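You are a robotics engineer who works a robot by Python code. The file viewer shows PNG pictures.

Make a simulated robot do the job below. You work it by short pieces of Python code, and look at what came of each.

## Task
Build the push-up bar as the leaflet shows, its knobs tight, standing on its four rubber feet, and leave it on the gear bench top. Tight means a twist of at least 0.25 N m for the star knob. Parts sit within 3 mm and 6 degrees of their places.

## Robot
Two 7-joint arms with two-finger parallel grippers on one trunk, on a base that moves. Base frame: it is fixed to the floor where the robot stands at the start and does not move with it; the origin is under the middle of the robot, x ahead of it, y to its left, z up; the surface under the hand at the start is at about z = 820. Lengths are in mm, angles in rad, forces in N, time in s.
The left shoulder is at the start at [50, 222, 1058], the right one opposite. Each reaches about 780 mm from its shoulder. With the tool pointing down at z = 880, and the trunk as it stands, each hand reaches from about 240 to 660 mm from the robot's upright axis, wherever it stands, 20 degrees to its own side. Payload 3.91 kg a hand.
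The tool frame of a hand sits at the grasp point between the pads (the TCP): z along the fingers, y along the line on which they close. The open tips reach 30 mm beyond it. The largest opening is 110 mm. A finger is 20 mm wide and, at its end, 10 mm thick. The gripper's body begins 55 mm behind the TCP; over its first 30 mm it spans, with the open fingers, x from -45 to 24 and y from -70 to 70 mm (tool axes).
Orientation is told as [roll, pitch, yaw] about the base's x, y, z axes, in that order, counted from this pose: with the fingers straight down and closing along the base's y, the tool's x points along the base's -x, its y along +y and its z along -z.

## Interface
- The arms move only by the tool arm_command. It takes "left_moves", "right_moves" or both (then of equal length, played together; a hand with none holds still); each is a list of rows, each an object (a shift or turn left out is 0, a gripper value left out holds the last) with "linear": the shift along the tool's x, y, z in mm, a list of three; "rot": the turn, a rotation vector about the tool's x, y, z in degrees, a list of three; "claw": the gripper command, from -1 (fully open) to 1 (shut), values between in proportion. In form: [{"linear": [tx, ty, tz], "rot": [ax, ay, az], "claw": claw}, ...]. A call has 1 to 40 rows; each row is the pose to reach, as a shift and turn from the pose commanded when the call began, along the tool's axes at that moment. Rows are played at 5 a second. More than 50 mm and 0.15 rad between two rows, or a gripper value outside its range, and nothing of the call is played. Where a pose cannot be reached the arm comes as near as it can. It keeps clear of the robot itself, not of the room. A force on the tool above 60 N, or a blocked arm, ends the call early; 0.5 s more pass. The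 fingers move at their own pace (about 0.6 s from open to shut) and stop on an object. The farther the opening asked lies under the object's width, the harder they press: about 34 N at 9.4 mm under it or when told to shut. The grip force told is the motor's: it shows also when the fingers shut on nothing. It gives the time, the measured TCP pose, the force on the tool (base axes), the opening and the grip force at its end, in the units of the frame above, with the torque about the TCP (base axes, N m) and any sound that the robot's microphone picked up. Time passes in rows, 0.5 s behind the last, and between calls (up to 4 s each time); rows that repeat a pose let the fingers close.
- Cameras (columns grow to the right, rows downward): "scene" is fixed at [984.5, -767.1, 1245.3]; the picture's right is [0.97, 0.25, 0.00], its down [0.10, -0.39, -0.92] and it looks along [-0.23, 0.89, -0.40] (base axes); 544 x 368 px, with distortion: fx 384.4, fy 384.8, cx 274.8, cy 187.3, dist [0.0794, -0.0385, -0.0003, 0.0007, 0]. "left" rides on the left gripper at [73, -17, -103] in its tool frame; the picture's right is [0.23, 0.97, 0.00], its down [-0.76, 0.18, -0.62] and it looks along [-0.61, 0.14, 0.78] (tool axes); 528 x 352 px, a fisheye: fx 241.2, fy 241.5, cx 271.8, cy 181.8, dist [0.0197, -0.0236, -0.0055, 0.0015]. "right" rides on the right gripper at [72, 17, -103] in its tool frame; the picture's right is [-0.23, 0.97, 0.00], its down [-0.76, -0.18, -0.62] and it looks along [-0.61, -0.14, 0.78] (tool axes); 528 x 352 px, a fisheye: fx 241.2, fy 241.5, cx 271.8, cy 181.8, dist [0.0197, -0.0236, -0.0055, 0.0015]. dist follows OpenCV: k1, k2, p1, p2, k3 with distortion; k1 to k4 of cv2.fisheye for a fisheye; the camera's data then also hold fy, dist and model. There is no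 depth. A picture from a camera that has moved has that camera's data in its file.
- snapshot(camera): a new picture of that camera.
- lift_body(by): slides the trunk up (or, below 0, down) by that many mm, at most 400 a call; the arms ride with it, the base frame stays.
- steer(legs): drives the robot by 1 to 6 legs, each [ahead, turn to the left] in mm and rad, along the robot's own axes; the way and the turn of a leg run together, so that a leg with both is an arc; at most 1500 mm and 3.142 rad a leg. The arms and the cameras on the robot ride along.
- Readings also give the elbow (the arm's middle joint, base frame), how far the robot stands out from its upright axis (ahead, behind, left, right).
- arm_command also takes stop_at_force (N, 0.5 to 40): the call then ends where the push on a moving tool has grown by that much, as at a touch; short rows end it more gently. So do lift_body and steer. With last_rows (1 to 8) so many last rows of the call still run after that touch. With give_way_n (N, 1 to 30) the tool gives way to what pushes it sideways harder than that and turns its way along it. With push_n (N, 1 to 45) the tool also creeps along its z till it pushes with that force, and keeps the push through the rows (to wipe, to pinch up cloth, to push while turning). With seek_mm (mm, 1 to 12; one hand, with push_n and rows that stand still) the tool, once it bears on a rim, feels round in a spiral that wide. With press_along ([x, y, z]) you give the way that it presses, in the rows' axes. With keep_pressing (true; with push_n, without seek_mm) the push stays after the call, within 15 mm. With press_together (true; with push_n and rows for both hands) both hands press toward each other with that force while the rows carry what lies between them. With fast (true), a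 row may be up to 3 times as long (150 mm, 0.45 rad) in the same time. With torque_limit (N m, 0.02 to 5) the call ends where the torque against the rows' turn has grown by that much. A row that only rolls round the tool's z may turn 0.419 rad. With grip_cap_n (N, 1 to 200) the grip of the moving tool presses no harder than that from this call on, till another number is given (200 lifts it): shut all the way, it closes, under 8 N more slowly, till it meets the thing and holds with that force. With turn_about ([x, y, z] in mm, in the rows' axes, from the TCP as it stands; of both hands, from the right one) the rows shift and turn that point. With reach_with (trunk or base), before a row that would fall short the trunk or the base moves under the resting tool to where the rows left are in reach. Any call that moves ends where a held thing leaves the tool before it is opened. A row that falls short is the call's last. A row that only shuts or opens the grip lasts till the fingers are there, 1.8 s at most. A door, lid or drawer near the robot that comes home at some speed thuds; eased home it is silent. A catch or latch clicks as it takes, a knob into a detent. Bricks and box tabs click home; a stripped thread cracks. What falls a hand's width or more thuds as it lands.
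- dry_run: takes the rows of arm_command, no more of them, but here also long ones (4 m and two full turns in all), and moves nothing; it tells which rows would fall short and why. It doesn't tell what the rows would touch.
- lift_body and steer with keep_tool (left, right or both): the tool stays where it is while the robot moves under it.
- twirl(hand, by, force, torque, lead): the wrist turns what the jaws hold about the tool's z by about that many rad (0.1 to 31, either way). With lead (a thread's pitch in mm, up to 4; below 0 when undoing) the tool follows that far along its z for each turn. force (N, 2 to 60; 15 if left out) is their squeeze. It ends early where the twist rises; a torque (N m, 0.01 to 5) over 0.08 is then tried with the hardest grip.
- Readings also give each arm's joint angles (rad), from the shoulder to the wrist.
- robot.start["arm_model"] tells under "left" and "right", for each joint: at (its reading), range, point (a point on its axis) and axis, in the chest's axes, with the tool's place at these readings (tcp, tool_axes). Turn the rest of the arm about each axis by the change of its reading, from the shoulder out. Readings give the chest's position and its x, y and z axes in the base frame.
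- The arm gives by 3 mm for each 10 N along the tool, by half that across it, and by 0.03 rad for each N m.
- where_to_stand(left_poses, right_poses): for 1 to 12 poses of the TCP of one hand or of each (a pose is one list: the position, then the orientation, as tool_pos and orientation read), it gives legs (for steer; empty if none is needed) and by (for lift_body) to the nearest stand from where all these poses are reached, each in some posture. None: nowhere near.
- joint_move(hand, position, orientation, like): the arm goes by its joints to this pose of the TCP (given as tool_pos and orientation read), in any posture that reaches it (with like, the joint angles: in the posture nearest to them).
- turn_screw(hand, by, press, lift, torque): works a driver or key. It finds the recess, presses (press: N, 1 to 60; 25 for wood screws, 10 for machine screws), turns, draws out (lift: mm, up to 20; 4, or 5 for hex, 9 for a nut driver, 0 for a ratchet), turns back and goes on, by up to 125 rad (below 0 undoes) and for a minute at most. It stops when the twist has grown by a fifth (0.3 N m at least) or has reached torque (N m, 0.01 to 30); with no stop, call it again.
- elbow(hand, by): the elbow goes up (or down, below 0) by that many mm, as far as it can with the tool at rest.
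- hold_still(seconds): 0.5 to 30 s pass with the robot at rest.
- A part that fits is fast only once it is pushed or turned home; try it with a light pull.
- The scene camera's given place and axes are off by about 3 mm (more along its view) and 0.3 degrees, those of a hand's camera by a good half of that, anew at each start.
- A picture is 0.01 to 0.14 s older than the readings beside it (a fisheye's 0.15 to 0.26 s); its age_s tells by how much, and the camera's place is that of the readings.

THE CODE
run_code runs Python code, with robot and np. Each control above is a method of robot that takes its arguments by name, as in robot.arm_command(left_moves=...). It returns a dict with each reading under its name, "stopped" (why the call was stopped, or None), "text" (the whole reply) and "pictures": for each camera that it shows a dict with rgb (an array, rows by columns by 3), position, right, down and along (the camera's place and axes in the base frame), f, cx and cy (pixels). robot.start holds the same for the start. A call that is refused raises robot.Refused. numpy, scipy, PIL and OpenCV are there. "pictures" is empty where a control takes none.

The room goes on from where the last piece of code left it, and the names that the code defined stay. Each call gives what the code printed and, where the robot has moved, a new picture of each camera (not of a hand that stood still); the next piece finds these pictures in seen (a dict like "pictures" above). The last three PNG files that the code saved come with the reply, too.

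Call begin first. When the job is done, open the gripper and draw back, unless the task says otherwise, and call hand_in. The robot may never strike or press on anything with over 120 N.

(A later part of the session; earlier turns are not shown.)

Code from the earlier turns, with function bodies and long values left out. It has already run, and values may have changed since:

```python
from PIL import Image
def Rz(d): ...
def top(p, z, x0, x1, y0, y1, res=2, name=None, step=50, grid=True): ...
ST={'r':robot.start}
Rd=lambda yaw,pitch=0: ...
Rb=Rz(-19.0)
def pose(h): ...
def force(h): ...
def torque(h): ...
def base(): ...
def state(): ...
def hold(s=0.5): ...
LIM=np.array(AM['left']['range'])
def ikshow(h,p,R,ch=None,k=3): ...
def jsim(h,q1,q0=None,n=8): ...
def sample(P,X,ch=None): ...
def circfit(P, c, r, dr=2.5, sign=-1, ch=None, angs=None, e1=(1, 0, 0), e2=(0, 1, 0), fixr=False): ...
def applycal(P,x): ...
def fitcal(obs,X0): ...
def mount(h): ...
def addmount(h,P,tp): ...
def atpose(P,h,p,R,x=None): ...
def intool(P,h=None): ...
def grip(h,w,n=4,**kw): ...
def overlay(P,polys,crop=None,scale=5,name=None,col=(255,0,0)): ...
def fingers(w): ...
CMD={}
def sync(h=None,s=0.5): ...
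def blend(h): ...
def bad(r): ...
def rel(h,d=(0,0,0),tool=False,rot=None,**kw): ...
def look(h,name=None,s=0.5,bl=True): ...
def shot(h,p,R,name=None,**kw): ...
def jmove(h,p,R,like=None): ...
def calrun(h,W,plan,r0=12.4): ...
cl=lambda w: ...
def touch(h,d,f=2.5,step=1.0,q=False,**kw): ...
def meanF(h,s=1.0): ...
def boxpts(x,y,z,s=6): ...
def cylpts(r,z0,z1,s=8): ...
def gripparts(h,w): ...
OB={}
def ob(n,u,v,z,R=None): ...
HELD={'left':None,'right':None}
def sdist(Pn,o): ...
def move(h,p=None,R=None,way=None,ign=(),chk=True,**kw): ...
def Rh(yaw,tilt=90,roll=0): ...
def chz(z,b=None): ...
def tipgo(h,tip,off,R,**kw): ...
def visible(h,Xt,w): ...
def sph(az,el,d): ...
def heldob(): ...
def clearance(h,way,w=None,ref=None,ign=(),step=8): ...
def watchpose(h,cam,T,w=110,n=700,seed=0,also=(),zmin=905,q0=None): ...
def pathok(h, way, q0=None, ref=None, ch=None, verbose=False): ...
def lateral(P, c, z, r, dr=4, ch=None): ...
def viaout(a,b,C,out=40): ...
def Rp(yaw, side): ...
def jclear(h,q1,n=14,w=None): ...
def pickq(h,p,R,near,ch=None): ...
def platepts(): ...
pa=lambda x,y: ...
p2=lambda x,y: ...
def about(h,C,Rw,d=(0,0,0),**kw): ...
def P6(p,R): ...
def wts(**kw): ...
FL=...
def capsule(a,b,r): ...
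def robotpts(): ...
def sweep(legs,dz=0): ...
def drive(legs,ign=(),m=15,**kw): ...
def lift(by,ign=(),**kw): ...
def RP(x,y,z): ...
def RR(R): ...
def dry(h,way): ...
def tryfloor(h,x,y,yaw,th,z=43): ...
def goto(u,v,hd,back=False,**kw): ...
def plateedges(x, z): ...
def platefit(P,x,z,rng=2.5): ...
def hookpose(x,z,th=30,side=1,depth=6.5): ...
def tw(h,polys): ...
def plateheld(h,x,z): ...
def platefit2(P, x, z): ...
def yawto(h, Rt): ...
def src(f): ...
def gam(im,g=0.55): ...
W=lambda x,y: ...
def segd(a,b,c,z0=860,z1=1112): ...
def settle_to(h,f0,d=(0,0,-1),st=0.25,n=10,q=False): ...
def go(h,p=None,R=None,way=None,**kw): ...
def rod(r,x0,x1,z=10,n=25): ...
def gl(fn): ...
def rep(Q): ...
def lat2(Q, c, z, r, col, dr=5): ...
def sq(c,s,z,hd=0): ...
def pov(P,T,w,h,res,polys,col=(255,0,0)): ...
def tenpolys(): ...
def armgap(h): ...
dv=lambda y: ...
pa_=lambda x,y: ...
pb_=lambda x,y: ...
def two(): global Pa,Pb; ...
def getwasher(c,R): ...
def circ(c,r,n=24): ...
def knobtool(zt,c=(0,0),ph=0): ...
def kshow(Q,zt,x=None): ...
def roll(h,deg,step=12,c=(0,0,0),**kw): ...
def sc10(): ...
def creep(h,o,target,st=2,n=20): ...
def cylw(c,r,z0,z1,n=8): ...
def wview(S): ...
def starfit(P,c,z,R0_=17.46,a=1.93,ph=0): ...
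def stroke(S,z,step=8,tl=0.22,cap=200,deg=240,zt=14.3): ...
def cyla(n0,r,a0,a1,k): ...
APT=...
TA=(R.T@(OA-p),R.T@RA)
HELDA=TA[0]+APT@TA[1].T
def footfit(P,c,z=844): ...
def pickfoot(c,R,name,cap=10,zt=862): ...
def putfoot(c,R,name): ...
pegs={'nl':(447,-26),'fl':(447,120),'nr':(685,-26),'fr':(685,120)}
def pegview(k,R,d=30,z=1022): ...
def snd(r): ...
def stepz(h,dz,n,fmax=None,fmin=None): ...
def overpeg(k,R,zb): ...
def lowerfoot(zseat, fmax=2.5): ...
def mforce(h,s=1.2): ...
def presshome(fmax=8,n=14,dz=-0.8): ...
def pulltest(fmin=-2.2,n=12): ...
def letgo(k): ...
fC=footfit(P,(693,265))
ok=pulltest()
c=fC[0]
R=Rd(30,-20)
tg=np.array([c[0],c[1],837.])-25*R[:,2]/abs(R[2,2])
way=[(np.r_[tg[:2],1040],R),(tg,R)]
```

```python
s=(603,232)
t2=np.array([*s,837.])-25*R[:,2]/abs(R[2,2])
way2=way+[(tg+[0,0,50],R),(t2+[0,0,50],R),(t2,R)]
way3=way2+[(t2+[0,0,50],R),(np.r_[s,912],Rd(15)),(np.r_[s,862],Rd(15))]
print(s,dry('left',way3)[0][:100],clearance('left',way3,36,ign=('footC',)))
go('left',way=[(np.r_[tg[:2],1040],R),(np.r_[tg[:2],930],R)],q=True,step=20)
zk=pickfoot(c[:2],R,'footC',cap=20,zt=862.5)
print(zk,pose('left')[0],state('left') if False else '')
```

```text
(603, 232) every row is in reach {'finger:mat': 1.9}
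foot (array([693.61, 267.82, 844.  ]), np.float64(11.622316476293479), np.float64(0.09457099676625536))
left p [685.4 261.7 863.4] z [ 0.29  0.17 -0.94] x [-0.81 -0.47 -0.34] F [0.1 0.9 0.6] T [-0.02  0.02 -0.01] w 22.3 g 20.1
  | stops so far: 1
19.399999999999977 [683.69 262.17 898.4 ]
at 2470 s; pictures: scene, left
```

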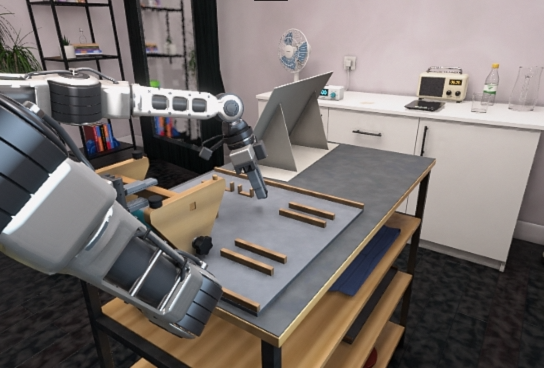

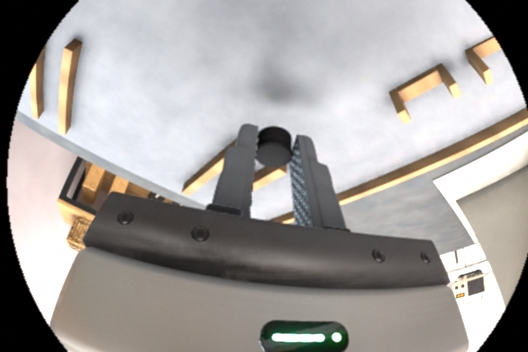

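```python
tt=np.array([*s,837.])-25.5*R[:,2]/abs(R[2,2])
go('left',way=[(np.r_[tt[:2],CMD['left'][0][2]],R),(np.r_[tt[:2],872],R)],q=True,step=20)
touch('left',(0,0,-13),f=2.5,step=1); grip('left',36,n=6); rel('left',(0,0,45),step=12,chk=False,q=True)
ob('footC',(s[0]-12,s[0]+12),(s[1]-12,s[1]+12),(829,845))
go('left',np.r_[s,912],Rd(15),q=True,step=20)
P=look('left',bl=False); fC2=footfit(P,s); print(fC2)
```

```text
touch: STOP stopped in row 13 (left hand): the force on the tool changed by as much as was asked; the  cmd [595.  227.4 861.9]
left p [593.9 228.  861.9] z [ 0.29  0.17 -0.94] x [-0.81 -0.47 -0.34] F [-0.6  0.1  1.2] T [ 0.02 -0.02 -0.01] w 22.3 g 20.1
  | stops so far: 1
left p [594.  228.1 861.8] z [ 0.29  0.17 -0.94] x [-0.81 -0.47 -0.34] F [ 0.6 -0.2  0.5] T [0.01 0.03 0.02] w 36.3 g 0.1
  | stops so far: 1
(array([602.91, 232.15, 844.  ]), np.float64(11.666113165357354), np.float64(0.09724851044550675))
at 2480 s; pictures: scene, left
```

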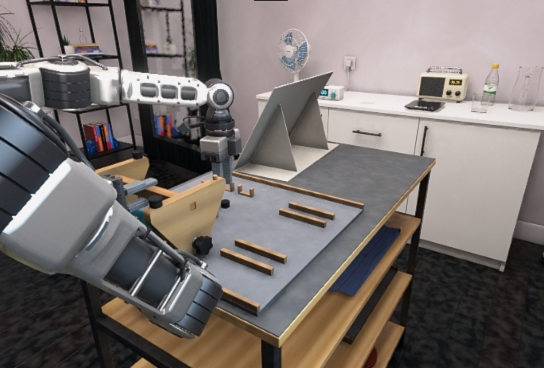

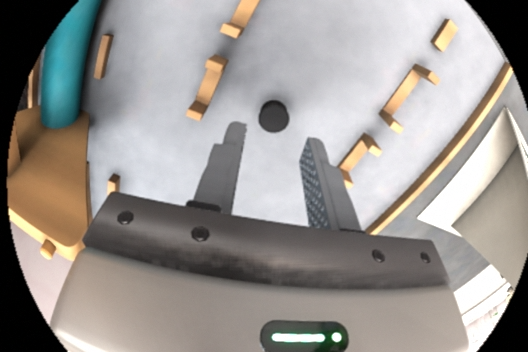

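```python
zk=pickfoot(fC2[0][:2],Rd(15),'footC',cap=20)
P=look('left',bl=False); Pt=intool(P,'left')
cf=circfit(Pt,[0,0,zk],11.5,dr=3,sign=1,angs=np.arange(120,241,6)); print(zk,cf)
offF=np.array([cf[0][0]+11.5-cf[1],0.1,zk+15]); print(offF)
go('left',np.r_[CMD['left'][0][:2],1035],Rd(15),q=True,step=20)
R=Rd(0)
go('left',way=[(overpeg('fr',R,1000)+[30,0,0],R)],q=True,step=30)
P=look('left'); c=pegs['fr']; print(CMD['left'][0],pose('left')[0])
top(P,968.0,c[0]-20,c[0]+20,c[1]-20,c[1]+20,res=12,step=5,name='a.png');
```

```text
foot (array([603.46, 232.78, 844.  ]), np.float64(11.682185939216394), np.float64(0.05029376833627186))
left p [603.3 233.3 862.4] z [-0. -0. -1.] x [-0.97 -0.26  0.  ] F [-0.3  0.2  0.7] T [ 0.03  0.01 -0.02] w 22.3 g 20.3
  | stops so far: 1
18.399999999999977 (array([-0.52,  0.25, 18.4 ]), np.float64(11.28831481672251), np.float64(0.05090201695925778))
[-0.31  0.1  33.4 ]
[ 713.47  117.96 1033.34] [ 713.77  117.38 1033.1 ]
at 2493 s; pictures: scene, left, a.png
```

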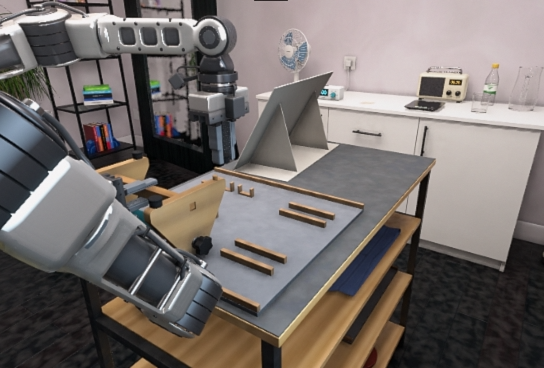

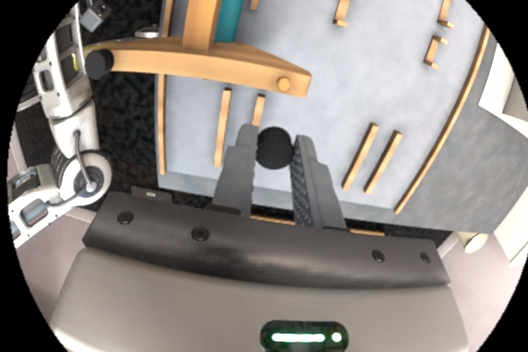

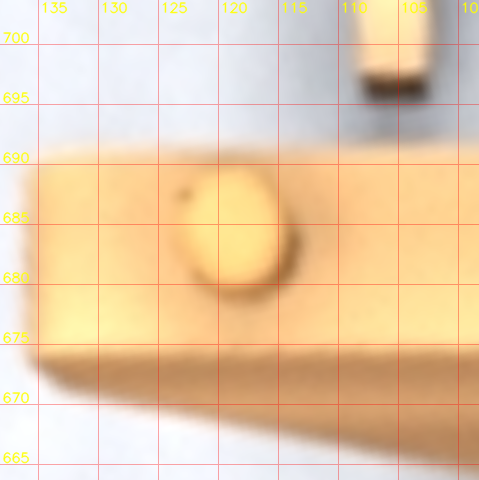

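```python
pegs['fr']=(684.5,118.6)
go('left',overpeg('fr',R,985),R,q=True,step=15)
go('left',overpeg('fr',R,971),R,q=True,step=5,chk=False)
hold(0.5)
lowerfoot(959.5+offF[2])
```

```text
[ 684.2  118.5 1003.4] [ 683.5  116.7 1003.2] [-0.  -0.2  0.8] [ 0.   -0.01  0.  ] other [ 0.5 -0.8 -4.4] []
[ 684.2  118.5 1002.4] [ 683.1  117.7 1001.9] [0.1 0.3 0.6] [-0.03 -0.    0.  ] other [-0.2 -1.6 -3.5] []
[ 684.2  118.5 1001.4] [ 683.7  117.9 1001.2] [0.3 0.  0.1] [-0.01 -0.   -0.01] other [-1.2 -0.7 -4.1] []
[ 684.2  118.5 1000.4] [ 683.5  118.  1001.3] [-0.3  0.3  0.7] [ 0.03 -0.01  0.02] other [ 0.3  0.2 -5.4] []
[684.2 118.5 999.4] [683.3 118.4 999.1] [-0.3  0.1  0. ] [-0.01  0.01  0.  ] other [ 0.2  0.4 -4.3] []
[684.2 118.5 998.4] [684.2 118.2 999.2] [0.6 0.2 1.1] [ 0.   -0.01  0.03] other [-1.2  0.  -4.7] []
[684.2 118.5 997.4] [682.6 117.6 996.8] [0.5 0.5 0.9] [0.02 0.01 0.  ] other [ 0.4 -1.  -4.7] []
[684.2 118.5 996.4] [683.7 117.8 997.4] [0.6 0.1 1. ] [-0.03 -0.05  0.03] other [-0.4  0.1 -4.5] []
[684.2 118.5 995.4] [681.9 118.7 996.3] [0.3 0.4 0. ] [ 0.01  0.   -0.01] other [-0.9  0.4 -4.3] []
[684.2 118.5 994.4] [683.7 117.3 995.6] [1.7 1.2 0.7] [ 0.04 -0.02  0.  ] other [-1.2 -0.6 -5. ] []
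[684.2 118.5 993.4] [684.3 118.3 993.1] [-0.4  0.7 -0.3] [ 0.05 -0.05 -0.01] other [-1.7 -1.2 -4.9] []
[684.2 118.5 992.4] [682.7 118.4 991.8] [ 0.9 -0.8  0.3] [ 0.02 -0.    0.03] other [-0.3  0.5 -4.6] []
at 2509 s; pictures: scene, left
```

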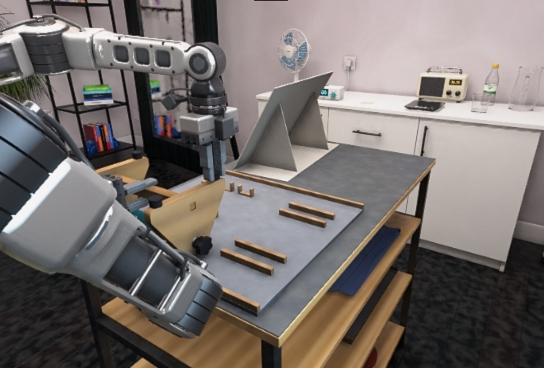

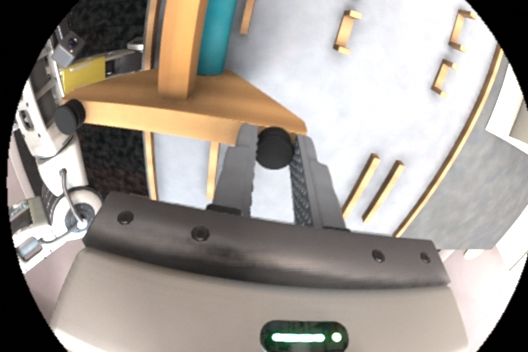

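```python
g=presshome(fmax=6,n=9); print(g)
if g:
    ok=pulltest(); print(ok)
```

```text
[684.2 118.5 991.6] [684.3 117.8 993.2] [-0.4  1.2  1.8] [0.07 0.01 0.  ] other [ 0.  -0.6 -5.4] [563.6  34.1 931.1] ['heard: snap']
[684.2 118.5 990.8] [684.3 118.1 993.1] [-0.2  1.   4.9] [ 0.03  0.03 -0.02] other [-0.1  0.6 -5. ] [563.7  34.3 931.1] []
[684.2 118.5 990. ] [684.3 118.1 993.1] [-0.3  1.2  4.6] [-0.01  0.03 -0.01] other [ 0.8 -0.2 -5. ] [563.6  34.2 931.1] []
[684.2 118.5 989.2] [684.4 118.4 993. ] [-0.5  0.8  6.4] [-0.08  0.02  0.06] other [ 0.7  0.7 -5. ] [563.7  34.3 931.2] []
['heard: snap']
  pull [684.2 118.5 990.2] [684.5 118.1 993. ] [-0.8  1.1  4.5] []
  pull [684.2 118.5 991.2] [684.4 118.  993. ] [0.2 0.7 2.6] []
  pull [684.2 118.5 992.2] [684.  117.8 993.2] [2.2 1.3 0.8] []
  pull [684.2 118.5 993.2] [684.6 117.5 993.5] [ 0.2  1.2 -1.3] []
  pull [684.2 118.5 994.2] [683.1 117.4 993.8] [-0.7  0.2 -2.7] []
True
at 2520 s; pictures: scene
```

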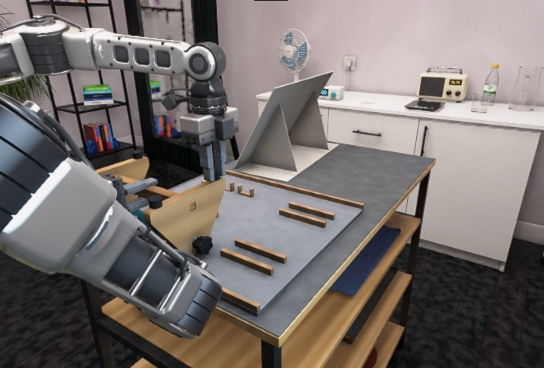

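```python
letgo('fr')
go('left',[610,46,1130],Rd(0),q=True,step=25,claw=cl(70))
P=look('left')
Image.fromarray(P['rgb']).resize((1056,704),Image.LANCZOS).save('a.png')
print(HELDA if not hasattr(HELDA,'shape') else HELDA.shape, TA, APT.shape if hasattr(APT,'shape') else APT)
```

```text
left p [683.6 117.6 992.8] z [ 0. -0. -1.] x [-1. -0. -0.] F [ 0.1  1.  -0.2] T [-0.   -0.05  0.  ] w 36.3 g 0.1
  | stops so far: 1
(1016, 3) (array([ 0.56,  0.17, 10.58]), array([[-1.  , -0.  ,  0.  ],
       [ 0.  , -0.02,  1.  ],
       [-0.  ,  1.  ,  0.02]])) (1016, 3)
at 2525 s; pictures: scene, left, a.png
```

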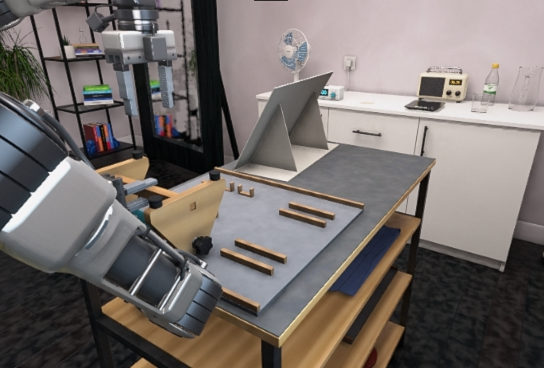

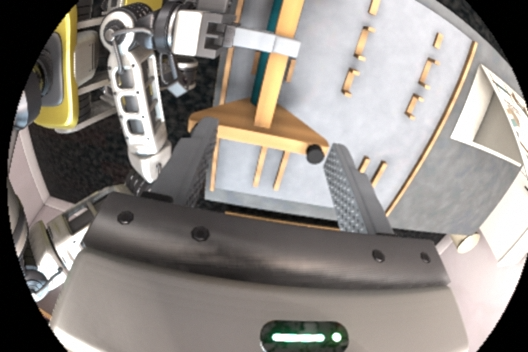

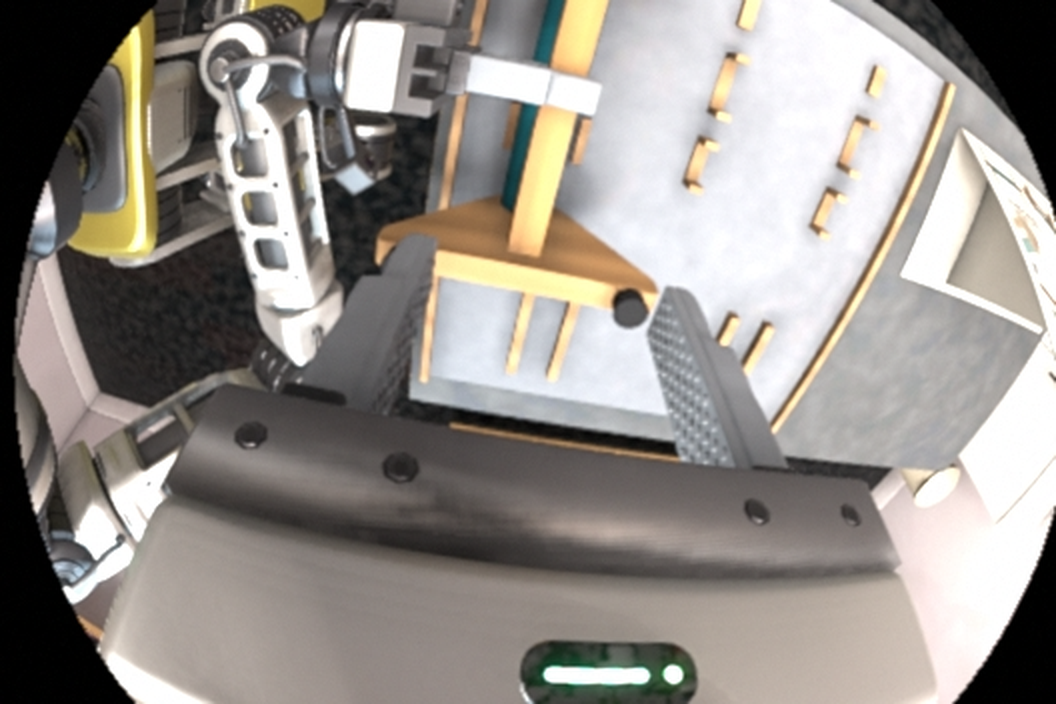

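```python
print(LIM)
pr,Rr=CMD['right']; print(pr,Rr.round(3),pose('right')[0],ST['r']['right_joint angles'])
Rot_=lambda R,deg: R@Rz(deg)
pL=np.array([565,20,1080.])
for sgn in (1,-1):
    way=[(np.r_[pr[:2],1080],Rr),(pL,Rr)]+[(pL,Rot_(Rr,sgn*a)) for a in (60,120,150,180)]
    print(sgn,dry('right',way)[0][:300])
    pathok('right',way,verbose=True)
ikshow('right',pL,Rot_(Rr,180),k=6)
ikshow('right',[565,20,935],Rot_(Rr,180),k=6)
```

```text
[[-1.15  2.97]
 [-0.4   2.57]
 [-2.57  2.57]
 [ 0.03  2.51]
 [-2.86  2.86]
 [-2.01  2.01]
 [-3.    3.  ]]
[565.4   36.43 927.25] [[ 1.   -0.    0.  ]
 [-0.   -0.02  1.  ]
 [-0.   -1.   -0.02]] [563.56  34.24 931.1 ] [0.625, 0.03, -1.587, 1.784, -0.942, -1.696, -0.138]
1 every row is in reach
   [ 565.   36. 1080.] [ 0.68 -0.13 -1.31  2.04 -0.88 -1.75 -0.63] [ 805. -118.  928.]
   [ 565.   20. 1080.] [ 0.66 -0.14 -1.34  2.07 -0.92 -1.79 -0.65] [ 800. -124.  924.]
   [ 565.   20. 1080.] [ 0.61 -0.15 -1.32  2.07 -0.95 -1.75  0.37] [ 797. -134.  917.]
   [ 565.   20. 1080.] [ 0.61 -0.15 -1.32  2.07 -0.95 -1.75  1.42] [ 797. -134.  917.]
   [ 565.   20. 1080.] [ 0.61 -0.15 -1.32  2.07 -0.95 -1.75  1.94] [ 797. -134.  917.]
   [ 565.   20. 1080.] [ 0.61 -0.15 -1.32  2.07 -0.95 -1.75  2.47] [ 797. -134.  917.]
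path ok: margin 0.22, lowest elbow 910, end q [ 0.61 -0.15 -1.32  2.07 -0.95 -1.75  2.47]
-1 right hand would fall short: row 20, 21, 22 (row 20: joint 6, 7 at its end (1 is at the shoulder); short by 3.0 mm and 0.209 rad; another posture of the arm reaches the last pose; with reach_with the robot looks for a place from which the rows are in reach)
   [ 565.   36. 1080.] [ 0.68 -0.13 -1.31  2.04 -0.88 -1.75 -0.63] [ 805. -118.  928.]
   [ 565.   20. 1080.] [ 0.66 -0.14 -1.34  2.07 -0.92 -1.79 -0.65] [ 800. -124.  924.]
   [ 565.   20. 1080.] [ 0.66 -0.14 -1.34  2.07 -0.92 -1.79 -1.69] [ 800. -124.  924.]
   [ 565.   20. 1080.] [ 0.66 -0.14 -1.34  2.07 -0.92 -1.79 -2.74] [ 800. -124.  924.]
path: jump at [ 565.   20. 1080.] [ 0.88 -0.1  -1.45  2.07 -0.75 -1.96 -3.  ] [ 2.09 -0.34 -2.04  2.07  0.7  -1.99 -1.73]
  q [ 0.61 -0.15 -1.32  2.07 -0.95 -1.75  2.47] m 0.25 elbow [ 797. -134.  917.]
  q [ 0.61 -0.15 -1.32  2.07  2.19  1.75 -0.67] m 0.25 elbow [ 797. -134.  917.]
  q [ 0.47 -0.19 -1.25  2.07  2.09  1.62 -0.76] m 0.21 elbow [ 786. -170.  898.]
  q [ 0.47 -0.19 -1.25  2.07 -1.05 -1.62  2.38] m 0.21 elbow [ 786. -170.  898.]
  q [ 0.33 -0.25 -1.19  2.07 -1.13 -1.49  2.31] m 0.16 elbow [ 771. -207.  886.]
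  q [ 0.33 -0.25 -1.19  2.07  2.01  1.49 -0.83] m 0.16 elbow [ 771. -207.  886.]
  q [ 0.41  0.02 -1.44  1.82  2.02  1.56 -0.27] m 0.42 elbow [ 847. -184.  881.]
  q [ 0.28 -0.01 -1.33  1.82  1.92  1.43 -0.32] m 0.39 elbow [ 840. -220.  868.]
  q [ 0.15 -0.05 -1.23  1.82  1.83  1.3  -0.36] m 0.35 elbow [ 829. -256.  861.]
  q [ 0.55  0.03 -1.56  1.82  2.13  1.68 -0.2 ] m 0.33 elbow [ 849. -151.  899.]
  q [ 0.02 -0.1  -1.13  1.82  1.73  1.16 -0.39] m 0.30 elbow [ 814. -291.  859.]
  q [ 0.02 -0.1  -1.13  1.82 -1.41 -1.16  2.75] m 0.25 elbow [ 814. -291.  859.]
at 2525 s; pictures: scene
```

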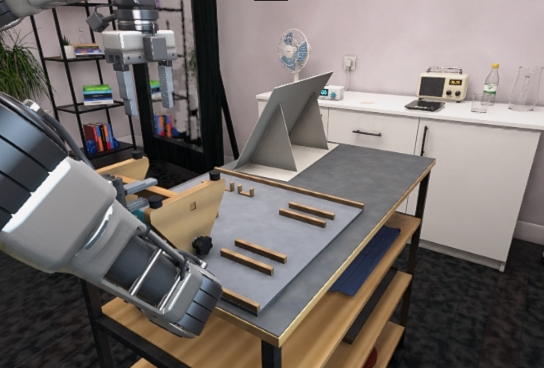

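```python
way=[([450,20,1150],Rd(0)),([270,0,1150],Rd(0))]
print(dry('left',way)[0][:200]); pathok('left',way,verbose=True)
go('left',way=way,q=True,step=30)
for k in ('plA','plB','brH','knA','knB','ftfl','ftfr','ftnl','ftnr'): OB.pop(k,None)
print(APT.min(0),APT.max(0),HELDA.min(0),HELDA.max(0))
# add feet
ft=np.array([[a+11.5*np.cos(t),e+11.5*np.sin(t),n] for a in (-119,119) for e in (-74,74) for t in np.arange(0,6.28,0.8) for n in (-29,-44)])
APT2=np.vstack([APT,ft]); HELDA2=APT2@TA[1].T+TA[0]
HELD['right']=HELDA2
rel('right',(0,0,25),step=5,chk=False); print(mforce('right'),torque('right'))
go('right',way=[(np.r_[pr[:2],1080],Rr),(pL,Rr)],step=20)
print(mforce('right'),torque('right'))
```

```text
every row is in reach
   [ 450.   20. 1150.] [ 2.27  0.82 -1.79  1.88  2.11 -1.71 -0.52] [ 212. -136. 1289.]
   [ 270.    0. 1150.] [ 2.31  1.29 -1.79  1.84  1.91 -1.98 -0.97] [ 137. -226. 1218.]
path ok: margin 0.02, lowest elbow 1216, end q [ 2.31  1.29 -1.79  1.84  1.91 -1.98 -0.97]
[-154.   -96.   -38.1] [154.   96.  102.4] [-153.49  -39.52  -86.52] [154.67 103.11 106.97]
right p [564.   35.4 957. ] z [ 0.01  1.   -0.02] x [ 1.   -0.01 -0.  ] F [-0.9 -0.1 -6.7] T [-0.05 -0.01 -0.01] w 21.5 g 33.9
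  | stops so far: 1
[ 0.08 -0.13 -7.01] [-0.08  0.01  0.01]
right p [ 562.9   16.6 1084.8] z [ 0.01  1.   -0.02] x [ 1.   -0.01 -0.  ] F [-0.4 -0.7 -7.1] T [-0.1   0.01  0.  ] w 21.5 g 34.0
  | stops so far: 1
[-0.26  0.02 -7.43] [-0.05 -0.06 -0.03]
at 2534 s; pictures: scene, right, left
```

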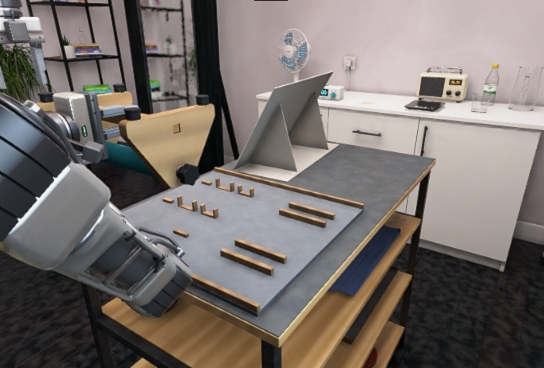

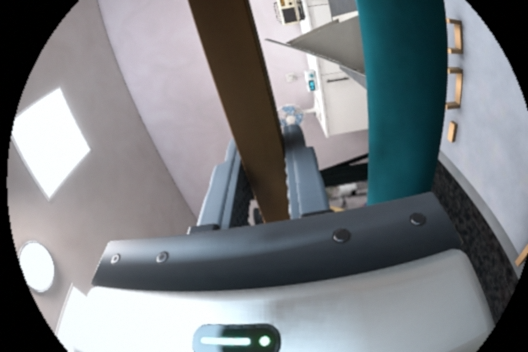

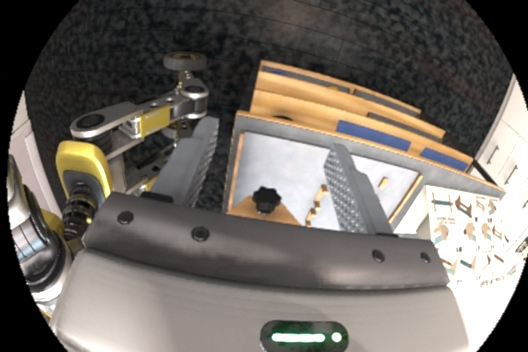

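```python
pL_,RL_=CMD['right']
print(clearance('right',[(pL_,RL_@Rz(a)) for a in (45,90,135,180)],None))
r=roll('right',90,step=4)
print(mforce('right'),torque('right'))
```

```text
{}
right p [ 564.2   18.7 1083.9] z [ 0.    1.   -0.02] x [ 0.   -0.02 -1.  ] F [ 0.7  0.2 -6.3] T [-0.09 -0.27 -0.03] w 21.5 g 33.7
  | stops so far: 1
q [0.489, -0.202, -1.251, 2.073, -1.044, -1.642, 0.801]
[-0.15 -0.07 -6.81] [-0.08 -0.25  0.02]
at 2541 s; pictures: scene, right
```

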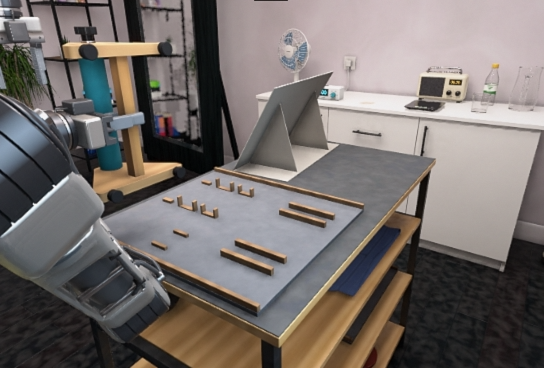

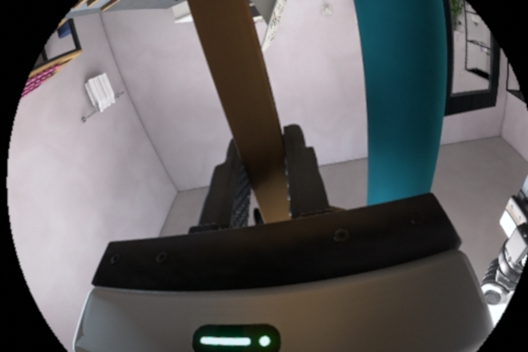

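```python
r=roll('right',90,step=4)
print(mforce('right'),torque('right'))
pr,Rr=CMD['right']; print(pr,Rr.round(3))
def asm(h='right',T=None):
    T=T or TA; p,R=pose(h); return p+R@T[0],R@T[1]
print(asm())
for z in (1000,960,935):
    print(z,dry('right',[([565,25,z],Rr)])[0][:200]); pathok('right',[([565,25,z],Rr)])
    for yaw in (0,180):
        ikshow('left',[565,35,z+82],Rd(yaw),k=2)
```

```text
right p [ 563.3   18.3 1083.9] z [ 0.01  1.   -0.01] x [-1.    0.01 -0.  ] F [ 0.3  0.4 -7.2] T [-0.06 -0.04  0.  ] w 21.5 g 34.0
  | stops so far: 1
q [0.483, -0.202, -1.253, 2.068, -1.051, -1.637, 2.375]
[-0.01  0.29 -6.71] [-0.04 -0.04 -0.02]
[ 563.21   18.36 1083.9 ] [[-1.   -0.01  0.01]
 [ 0.01  0.01  1.  ]
 [-0.01  1.   -0.01]]
(array([ 562.81,   28.98, 1083.91]), array([[ 1.  ,  0.01, -0.01],
       [-0.01,  1.  ,  0.04],
       [ 0.01, -0.04,  1.  ]]))
1000 every row is in reach
path ok: margin 0.24, lowest elbow 882, end q [ 0.42 -0.05 -1.34  1.95 -1.1  -1.56  2.65]
  q [ 2.18  0.47 -1.89  1.83  2.09 -1.43 -0.34] m 0.58 elbow [ 300.  -76. 1303.]
  q [ 2.31  0.41 -2.06  1.83  2.21 -1.31 -0.41] m 0.51 elbow [ 314.  -93. 1334.]
  q [ 2.18  0.47 -1.89  1.83 -1.06  1.43 -0.34] m 0.58 elbow [ 300.  -76. 1303.]
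  q [ 2.31  0.41 -2.06  1.83 -0.94  1.31 -0.41] m 0.51 elbow [ 314.  -93. 1334.]
960 every row is in reach
path ok: margin 0.24, lowest elbow 876, end q [ 0.37 -0.01 -1.36  1.87 -1.14 -1.51  2.77]
  q [ 2.1   0.47 -1.91  1.87  2.   -1.36 -0.29] m 0.64 elbow [ 299.  -65. 1283.]
  q [ 1.95  0.51 -1.74  1.87  1.89 -1.5  -0.24] m 0.51 elbow [ 290.  -52. 1247.]
  q [ 2.1   0.47 -1.91  1.87 -1.14  1.36 -0.29] m 0.64 elbow [ 299.  -65. 1283.]
  q [ 1.95  0.51 -1.74  1.87 -1.25  1.5  -0.24] m 0.51 elbow [ 290.  -52. 1247.]
935 every row is in reach
path ok: margin 0.17, lowest elbow 871, end q [ 0.33 -0.   -1.36  1.81 -1.19 -1.46  2.83]
  q [ 2.04  0.47 -1.93  1.89  1.94 -1.33 -0.27] m 0.62 elbow [ 299.  -58. 1270.]
  q [ 1.89  0.51 -1.75  1.89  1.83 -1.46 -0.22] m 0.54 elbow [ 290.  -48. 1233.]
  q [ 2.04  0.47 -1.93  1.89 -1.21  1.33 -0.27] m 0.62 elbow [ 299.  -58. 1270.]
  q [ 1.89  0.51 -1.75  1.89 -1.31  1.46 -0.22] m 0.54 elbow [ 290.  -48. 1233.]
at 2548 s; pictures: scene, right
```

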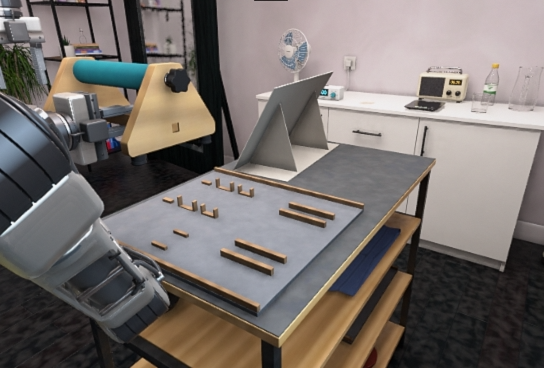

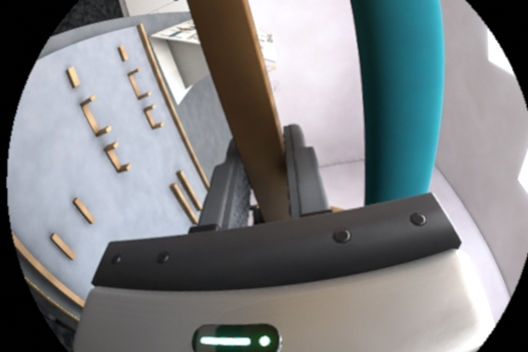

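```python
Rr2=TA[1].T.copy()
go('right',[565,30,950],Rr2,step=15)
print(ST['r']['right_joint angles'],Rb.T@np.array(ST['r']['right_elbow']))
pa,Ra=asm(); sl=pa+Ra@[0,0,77]; print(sl,Ra.round(3))
way=[([430,20,1160],Rd(0)),(np.r_[sl[:2],1150],Rd(0)),(np.r_[sl[:2],sl[2]+75],Rd(0))]
go('left',way=way,step=25,claw=cl(70))
P=look('left')
im=top(P,sl[2],sl[0]-170,sl[0]+170,sl[1]-80,sl[1]+80,res=2.5,step=20,name='a.png')
```

```text
right p [564.6  30.3 948.6] z [-0.    1.    0.02] x [-1.   -0.    0.01] F [ 0.2 -0.6 -6.6] T [-0.05  0.02  0.  ] w 21.5 g 34.0
  | stops so far: 1
[0.377, 0.009, -1.37, 1.834, -1.169, -1.473, 2.841] [ 843.36 -192.62  875.3 ]
[ 564.68   40.83 1025.99] [[ 1.    0.    0.01]
 [-0.    1.   -0.  ]
 [-0.01  0.    1.  ]]
left p [ 564.    40.5 1100.2] z [-0.  0. -1.] x [-1.  0.  0.] F [-0.1  0.5 -1. ] T [-0.01 -0.01 -0.03] w 70.3 g 0.0
  | stops so far: 1
at 2554 s; pictures: scene, right, left, a.png
```

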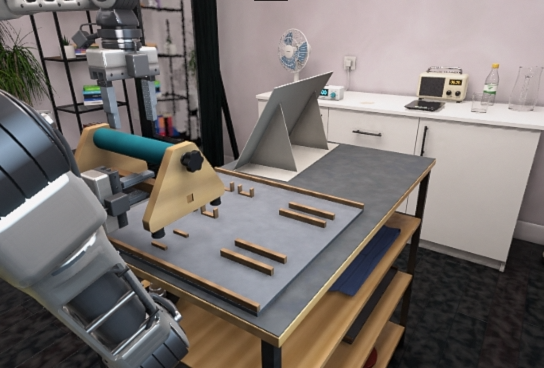

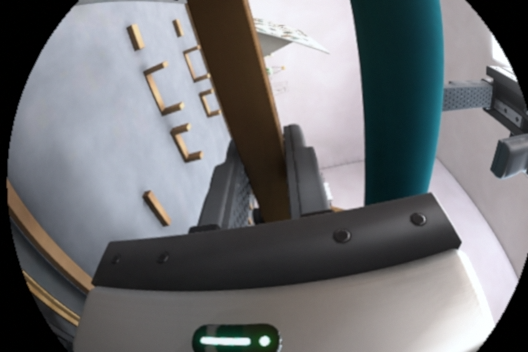

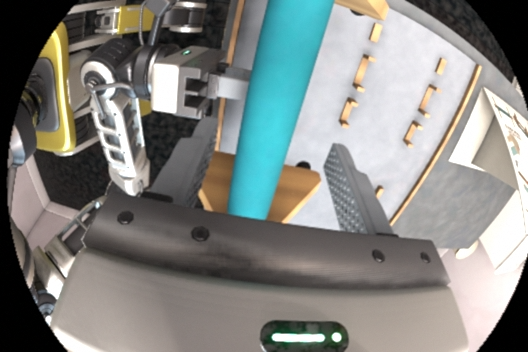

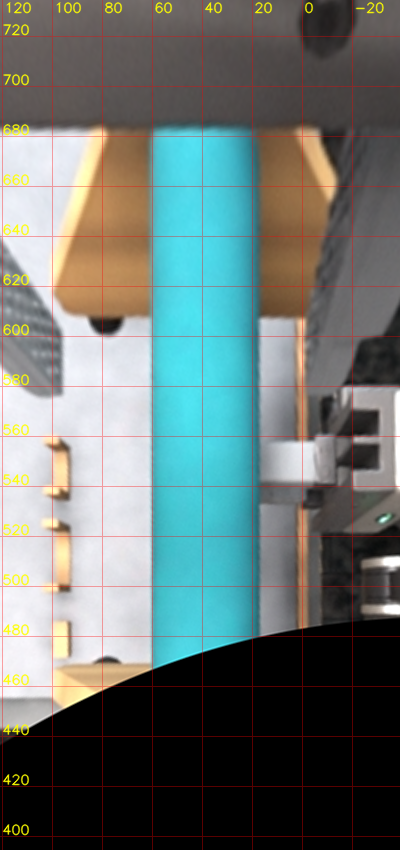

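```python
tgt=np.array([564.5,39.0,sl[2]+7])
print(dry('left',[(tgt,Rd(0))])[0][:200])
move('left',tgt+[0,0,35],Rd(0),step=12,chk=False,q=True,claw=cl(62))
st=touch('left',tgt-CMD['left'][0],f=3,step=2)
if not st:
    grip('left',48,n=4); print(force('left'),force('right'))
    grip('left',0,n=9,grip_cap_n=200); print(mforce('left'),mforce('right'))
```

```text
every row is in reach
touch: no contact cmd [ 564.5   39.  1033. ]
left p [ 565.7   38.9 1032.8] z [ 0.  0. -1.] x [-1. -0. -0.] F [ 0.4 -0.7 -0.6] T [ 0.   -0.06  0.01] w 61.7 g 0.0
  | stops so far: 1
left p [ 565.1   39.4 1033.5] z [ 0.  0. -1.] x [-1. -0. -0.] F [-0.  -0.9  0.7] T [0.01 0.03 0.02] w 47.8 g 0.1
  | stops so far: 1
[-0.02 -0.85  0.7 ] [-0.38 -0.13 -6.5 ]
left p [ 565.3   39.3 1033. ] z [ 0.  0. -1.] x [-1. -0. -0.] F [ 0.5 -0.2  0.8] T [-0.03 -0.    0.02] w 41.0 g 33.8
  | stops so far: 1
[ 0.24 -0.56  0.64] [ 0.02  0.25 -7.35]
at 2566 s; pictures: scene, left
```

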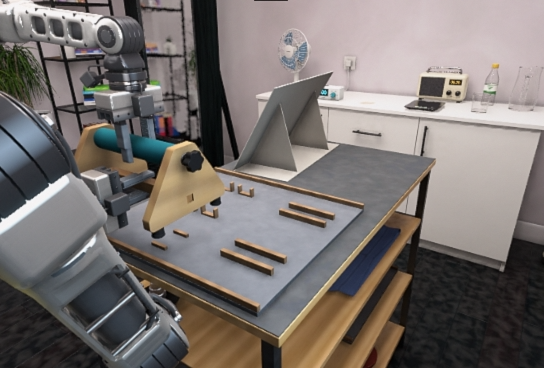

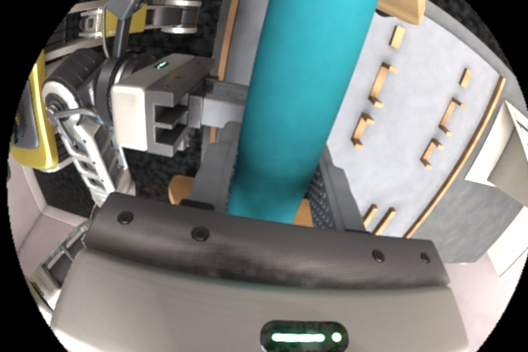

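```python
rel('left',(0,0,2),chk=False,q=True); print(mforce('left'),mforce('right'))
grip('right',30,n=6); print(mforce('left'),torque('left'),mforce('right'))
hold(2); print(mforce('left'),torque('left'),mforce('right'))
Pr=look('right',bl=False)
```

```text
[-0.27 -0.39 -1.04] [ 0.01  0.22 -5.9 ]
right p [565.1  30.1 948.5] z [-0.    1.    0.02] x [-1.   -0.    0.01] F [1. 0. 0.] T [ 0.   -0.01  0.  ] w 30.3 g 0.1
  | stops so far: 1
[-0.06  0.02 -6.84] [ 0.02 -0.03  0.  ] [-0.01 -0.1  -0.08]
[-0.03  0.06 -6.65] [0.01 0.   0.01] [ 0.13  0.28 -0.11]
at 2578 s; pictures: scene, right
```

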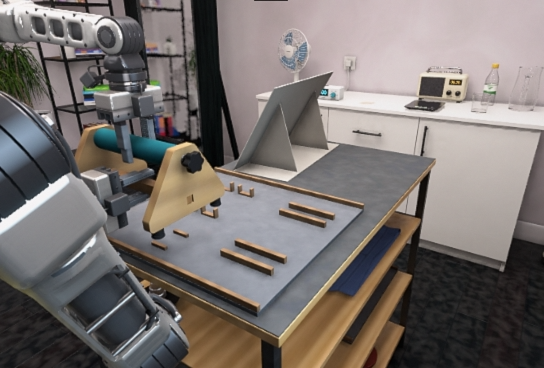

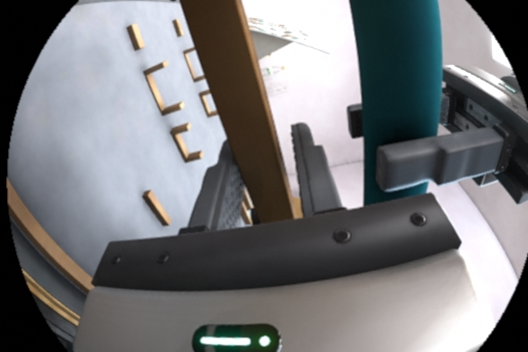

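```python
pa,Ra=asm(); pl,Rl=pose('left')
pa=np.array([564.7,39.2,pa[2]])
TL=(Rl.T@(pa-pl),Rl.T@np.eye(3)); print(TL[0])
HELD['right']=None; HELD['left']=APT2@TL[1].T+TL[0]
grip('right',40,n=3)
pr,Rr=CMD['right']
way=[(pr+[0,-60,0],Rr),(pr+[0,-130,0],Rr)]
print(dry('right',way)[0][:300]); pathok('right',way,verbose=True)
```

```text
[ 0.82  1.27 84.3 ]
right p [565.   30.4 948.4] z [-0.    1.    0.02] x [-1.   -0.    0.01] F [-0.2 -0.2  0.4] T [-0.02 -0.02  0.  ] w 40.5 g 0.0
  | stops so far: 1
right hand would fall short: row 2, 3 (row 2: the arm would meet the robot's body; short by 34.0 mm and 0.0 rad; no clear posture reaches the last pose from here; it does with the base -100.0 mm ahead and 0.0 to the left; with reach_with the robot looks for a place from which the rows are in reach)
   [565. -30. 950.] [ 0.28  0.01 -1.48  1.92 -1.3  -1.57  2.8 ] [ 843. -223.  866.]
   [ 565. -100.  950.] [ 0.13 -0.   -1.61  1.96 -1.48 -1.64  2.76] [ 840. -269.  857.]
path ok: margin 0.18, lowest elbow 856, end q [ 0.13 -0.   -1.61  1.96 -1.48 -1.64  2.76]
at 2579 s; pictures: scene, right
```

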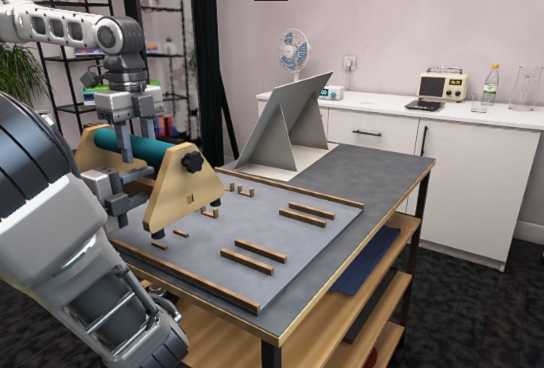

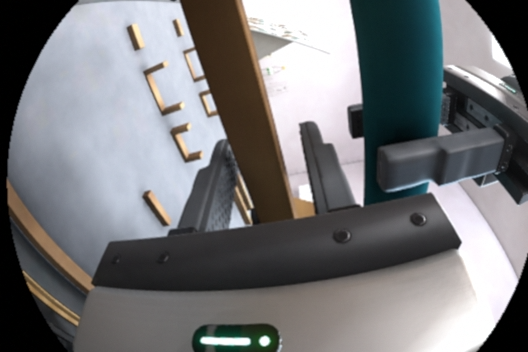

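```python
go('right',pr+[0,-50,0],Rr,step=8,chk=False)
print(mforce('left'))
pl,Rl=CMD['left']
way=[(pl+[0,100,0],Rl),(pl+[0,100,60],Rl)]
go('left',way=way,step=10,chk=False)
print(mforce('left'),torque('left'))
print(ST['r']['right_joint angles'])
```

```text
right p [566.  -20.4 949.1] z [-0.    1.    0.02] x [-1.   -0.    0.01] F [ 1.2 -1.3 -0.3] T [-0.03 -0.02 -0.04] w 40.5 g 0.2
  | stops so far: 1
[ 0.06 -0.15 -7.04]
left p [ 565.4  138.8 1095.3] z [ 0.  0. -1.] x [-1. -0. -0.] F [ 0.9 -0.5 -6.7] T [0.01 0.01 0.01] w 41.0 g 34.2
  | stops so far: 1
[ 0.   -0.22 -7.09] [-0.01  0.02 -0.02]
[0.302, 0.009, -1.468, 1.908, -1.267, -1.562, 2.806]
at 2587 s; pictures: scene, right, left
```

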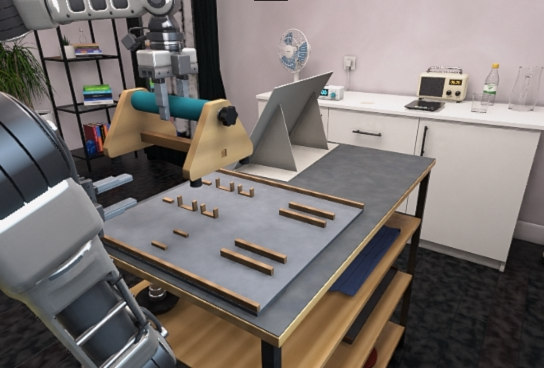

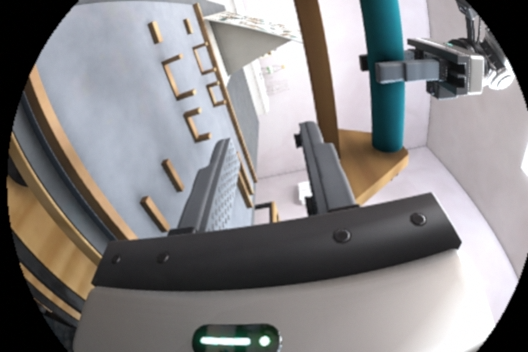

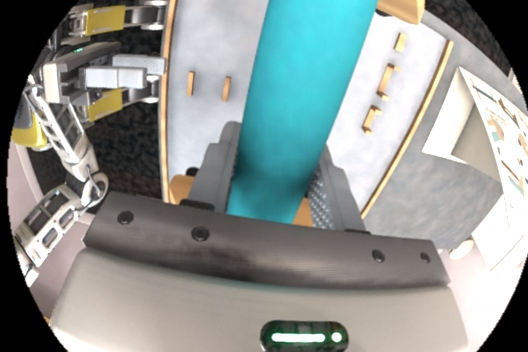

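```python
for k,o in OB.items():
    if not k.startswith(('post','rib','strip','rail','held')):
        e=np.abs(o[2])@o[1]; print(k,(o[0]-e).round(),(o[0]+e).round())
print(FL, base())
pr,Rr=CMD['right']
way=[([700,-20,955],Rr),([820,-10,990],Rr@Rz(-45)),([840,-10,1010],Rr@Rz(-90))]
print(dry('right',way)[0][:300],clearance('right',way,None)); pathok('right',way,verbose=True)
print((Rr@Rz(-90)).round(2), Rh(90).round(2))
```

```text
bench [383. -45.   0.] [944. 905. 818.]
mat [413. -33. 820.] [894. 409. 829.]
leaflet [431. 455. 812.] [ 601.  885. 1088.]
leafbase [428. 455. 820.] [650. 890. 824.]
leafrib [470. 510. 824.] [ 640.  830. 1000.]
block177 [446. 171. 829.] [478. 183. 837.]
block317 [446. 311. 829.] [478. 323. 837.]
rack [1722.  -55.    0.] [2130. 1100.  950.]
wallU [ 2168. -2000.     0.] [2400. 2000. 2500.]
wallV [-2000. -2200.     0.] [ 2400. -1865.  2500.]
scale [1740. -615.    0.] [2048. -308.   30.]
cabinet [-300. 1650.    0.] [1250. 2200.  950.]
floor [-3000. -3000.  -200.] [3000. 3000.    0.]
shelf [ 1800. -1870.  1065.] [2170. -735. 2200.]
bracket [2115. -795.  980.] [2170. -730. 1090.]
rackTop [1740.  -40.  950.] [2140. 1100. 1060.]
skirt [ 2159. -2000.     0.] [2175. 2000.  160.]
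{} [ 637.84 -356.88   89.99]
right hand would fall short: row 6, 7, 8, 9, 10, 11 (row 6: joint 4 at its end (1 is at the shoulder); short by 6.0 mm and 0.035 rad; the last pose is in reach with the trunk moved by 50.0 mm; with reach_with the robot looks for a place from which the rows are in reach) {}
   [700. -20. 955.] [ 0.26  0.48 -1.4   2.31 -1.22 -1.5   2.85] [ 981. -234.  886.]
path: unreachable at [785.71 -12.86 980.  ]
[[-0.   -1.   -0.  ]
 [ 0.02 -0.    1.  ]
 [-1.    0.    0.02]] [[-0. -1.  0.]
 [-0.  0.  1.]
 [-1.  0. -0.]]
at 2587 s; pictures: scene
```

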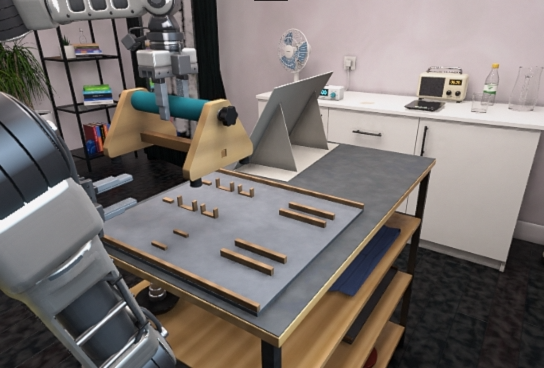

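```python
go('left',[490,139,1100],Rd(0),step=12)
for way in ([([690,-10,955],Rr),([780,50,975],Rr@Rz(-45)),([820,60,990],Rh(90,70)),([830,20,990],Rh(90,40))],
            [([690,-10,955],Rr),([780,40,950],Rr@Rz(-45)),([820,50,950],Rh(90,70)),([830,10,950],Rh(90,40))]):
    print(dry('right',way)[0][:300],clearance('right',way,None)); pathok('right',way,verbose=True)
```

```text
left p [ 490.   137.8 1098.9] z [ 0.  0. -1.] x [-1. -0. -0.] F [-0.  -0.2 -7.2] T [ 0.03 -0.02  0.  ] w 41.0 g 34.2
  | stops so far: 1
right hand would fall short: row 12, 13, 14, 15 (row 12: joint 4 at its end (1 is at the shoulder); short by 10.0 mm and 0.175 rad; the last pose is in reach with the trunk moved by -100.0 mm; with reach_with the robot looks for a place from which the rows are in reach) {}
   [690. -10. 955.] [ 0.28  0.45 -1.39  2.27 -1.2  -1.5   2.85] [ 971. -226.  886.]
   [780.  50. 975.] [ 0.55  0.82 -1.37  2.37 -0.89 -1.44  2.3 ] [1065. -190.  969.]
path: unreachable at [815.    58.75 988.12]
right hand would fall short: row 13, 14, 15 (row 13: joint 4 at its end (1 is at the shoulder); short by 7.0 mm and 0.087 rad; the last pose is in reach with the trunk moved by 50.0 mm; with reach_with the robot looks for a place from which the rows are in reach) {}
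   [690. -10. 955.] [ 0.28  0.45 -1.39  2.27 -1.2  -1.5   2.85] [ 971. -226.  886.]
   [780.  40. 950.] [ 0.54  0.82 -1.45  2.32 -0.97 -1.46  2.37] [1066. -194.  967.]
   [820.  50. 950.] [ 0.69  1.01 -1.33  2.48 -0.33 -1.42  1.48] [1102. -192. 1019.]
path: unreachable at [822.  42. 950.]
at 2588 s; pictures: scene, left
```

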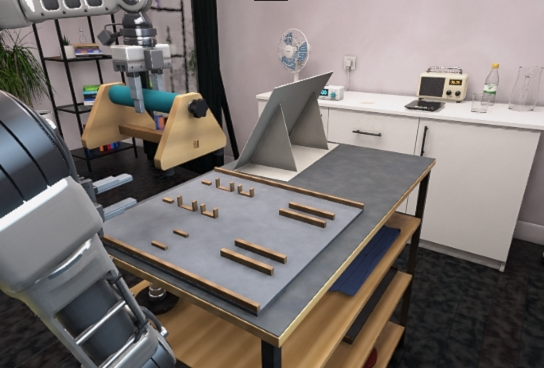

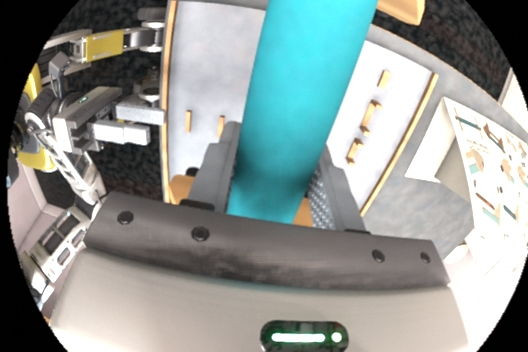

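```python
way=[([490,139,1215],Rd(0)),([520,70,1215],Rd(0))]
print(dry('left',way)[0][:300]); pathok('left',way,verbose=True)
go('left',way=way,step=12)
print(mforce('left'))
legs=[[-130,0],[0,-90],[680,0],[0,90],[1100,0],[0,90]]
print(sweep(legs))
print([l for l in ST['r']['text'].split('\n') if 'stands' in l])
```

```text
every row is in reach
   [ 490.  139. 1215.] [ 2.16  0.4  -1.7   1.12  2.02 -1.9  -0.82] [ 318.  -70. 1305.]
   [ 520.   70. 1215.] [ 2.21  0.48 -1.64  1.45  2.12 -1.86 -0.54] [ 295.  -86. 1312.]
path ok: margin 0.11, lowest elbow 1266, end q [ 2.21  0.48 -1.64  1.45  2.12 -1.86 -0.54]
left p [ 521.1   70.1 1214.2] z [ 0.  0. -1.] x [-1. -0. -0.] F [-0.1  0.3 -6.8] T [0.02 0.03 0.04] w 41.0 g 34.4
  | stops so far: 1
[ 0.12  0.04 -7.05]
({'base:bench': 35}, array([1318.02,  612.99,  179.99]))
['stands out: [482.0, 293.0, 407.0, 293.0]']
at 2594 s; pictures: scene, left
```

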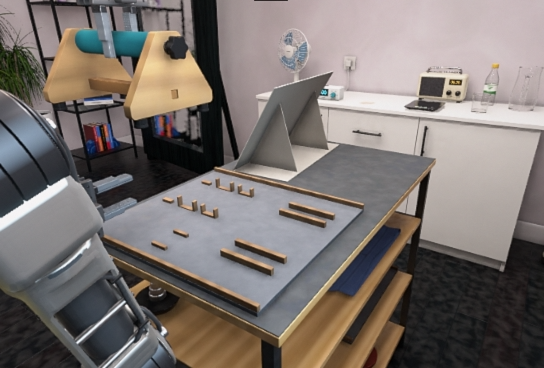

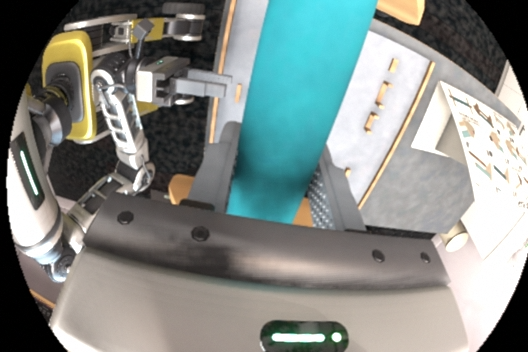

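```python
drive([[-130,0]]); print(base(),mforce('left'),torque('left'))
drive([[0,-90]]); print(base(),mforce('left'),torque('left'),ST['r']['left_grip_width'])
print(CMD['left'][0],pose('left')[0])
```

```text
sweep near {'base:bench': 35}
base [ 639.49 -488.84   89.76] out [482.0, 293.0, 408.0, 293.0]
[ 639.49 -488.84   89.76] [ 0.18  0.12 -7.04] [ 0.02 -0.02 -0.01]
base [ 637.09 -485.54   -1.17] out [483.0, 293.0, 408.0, 293.0]
[ 637.09 -485.54   -1.17] [-0.02 -0.06 -6.79] [-0.02 -0.01  0.01] 41.0
[1066.92 -373.18 1215.3 ] [1066.95 -373.27 1215.4 ]
at 2626 s; pictures: scene, right, left
```

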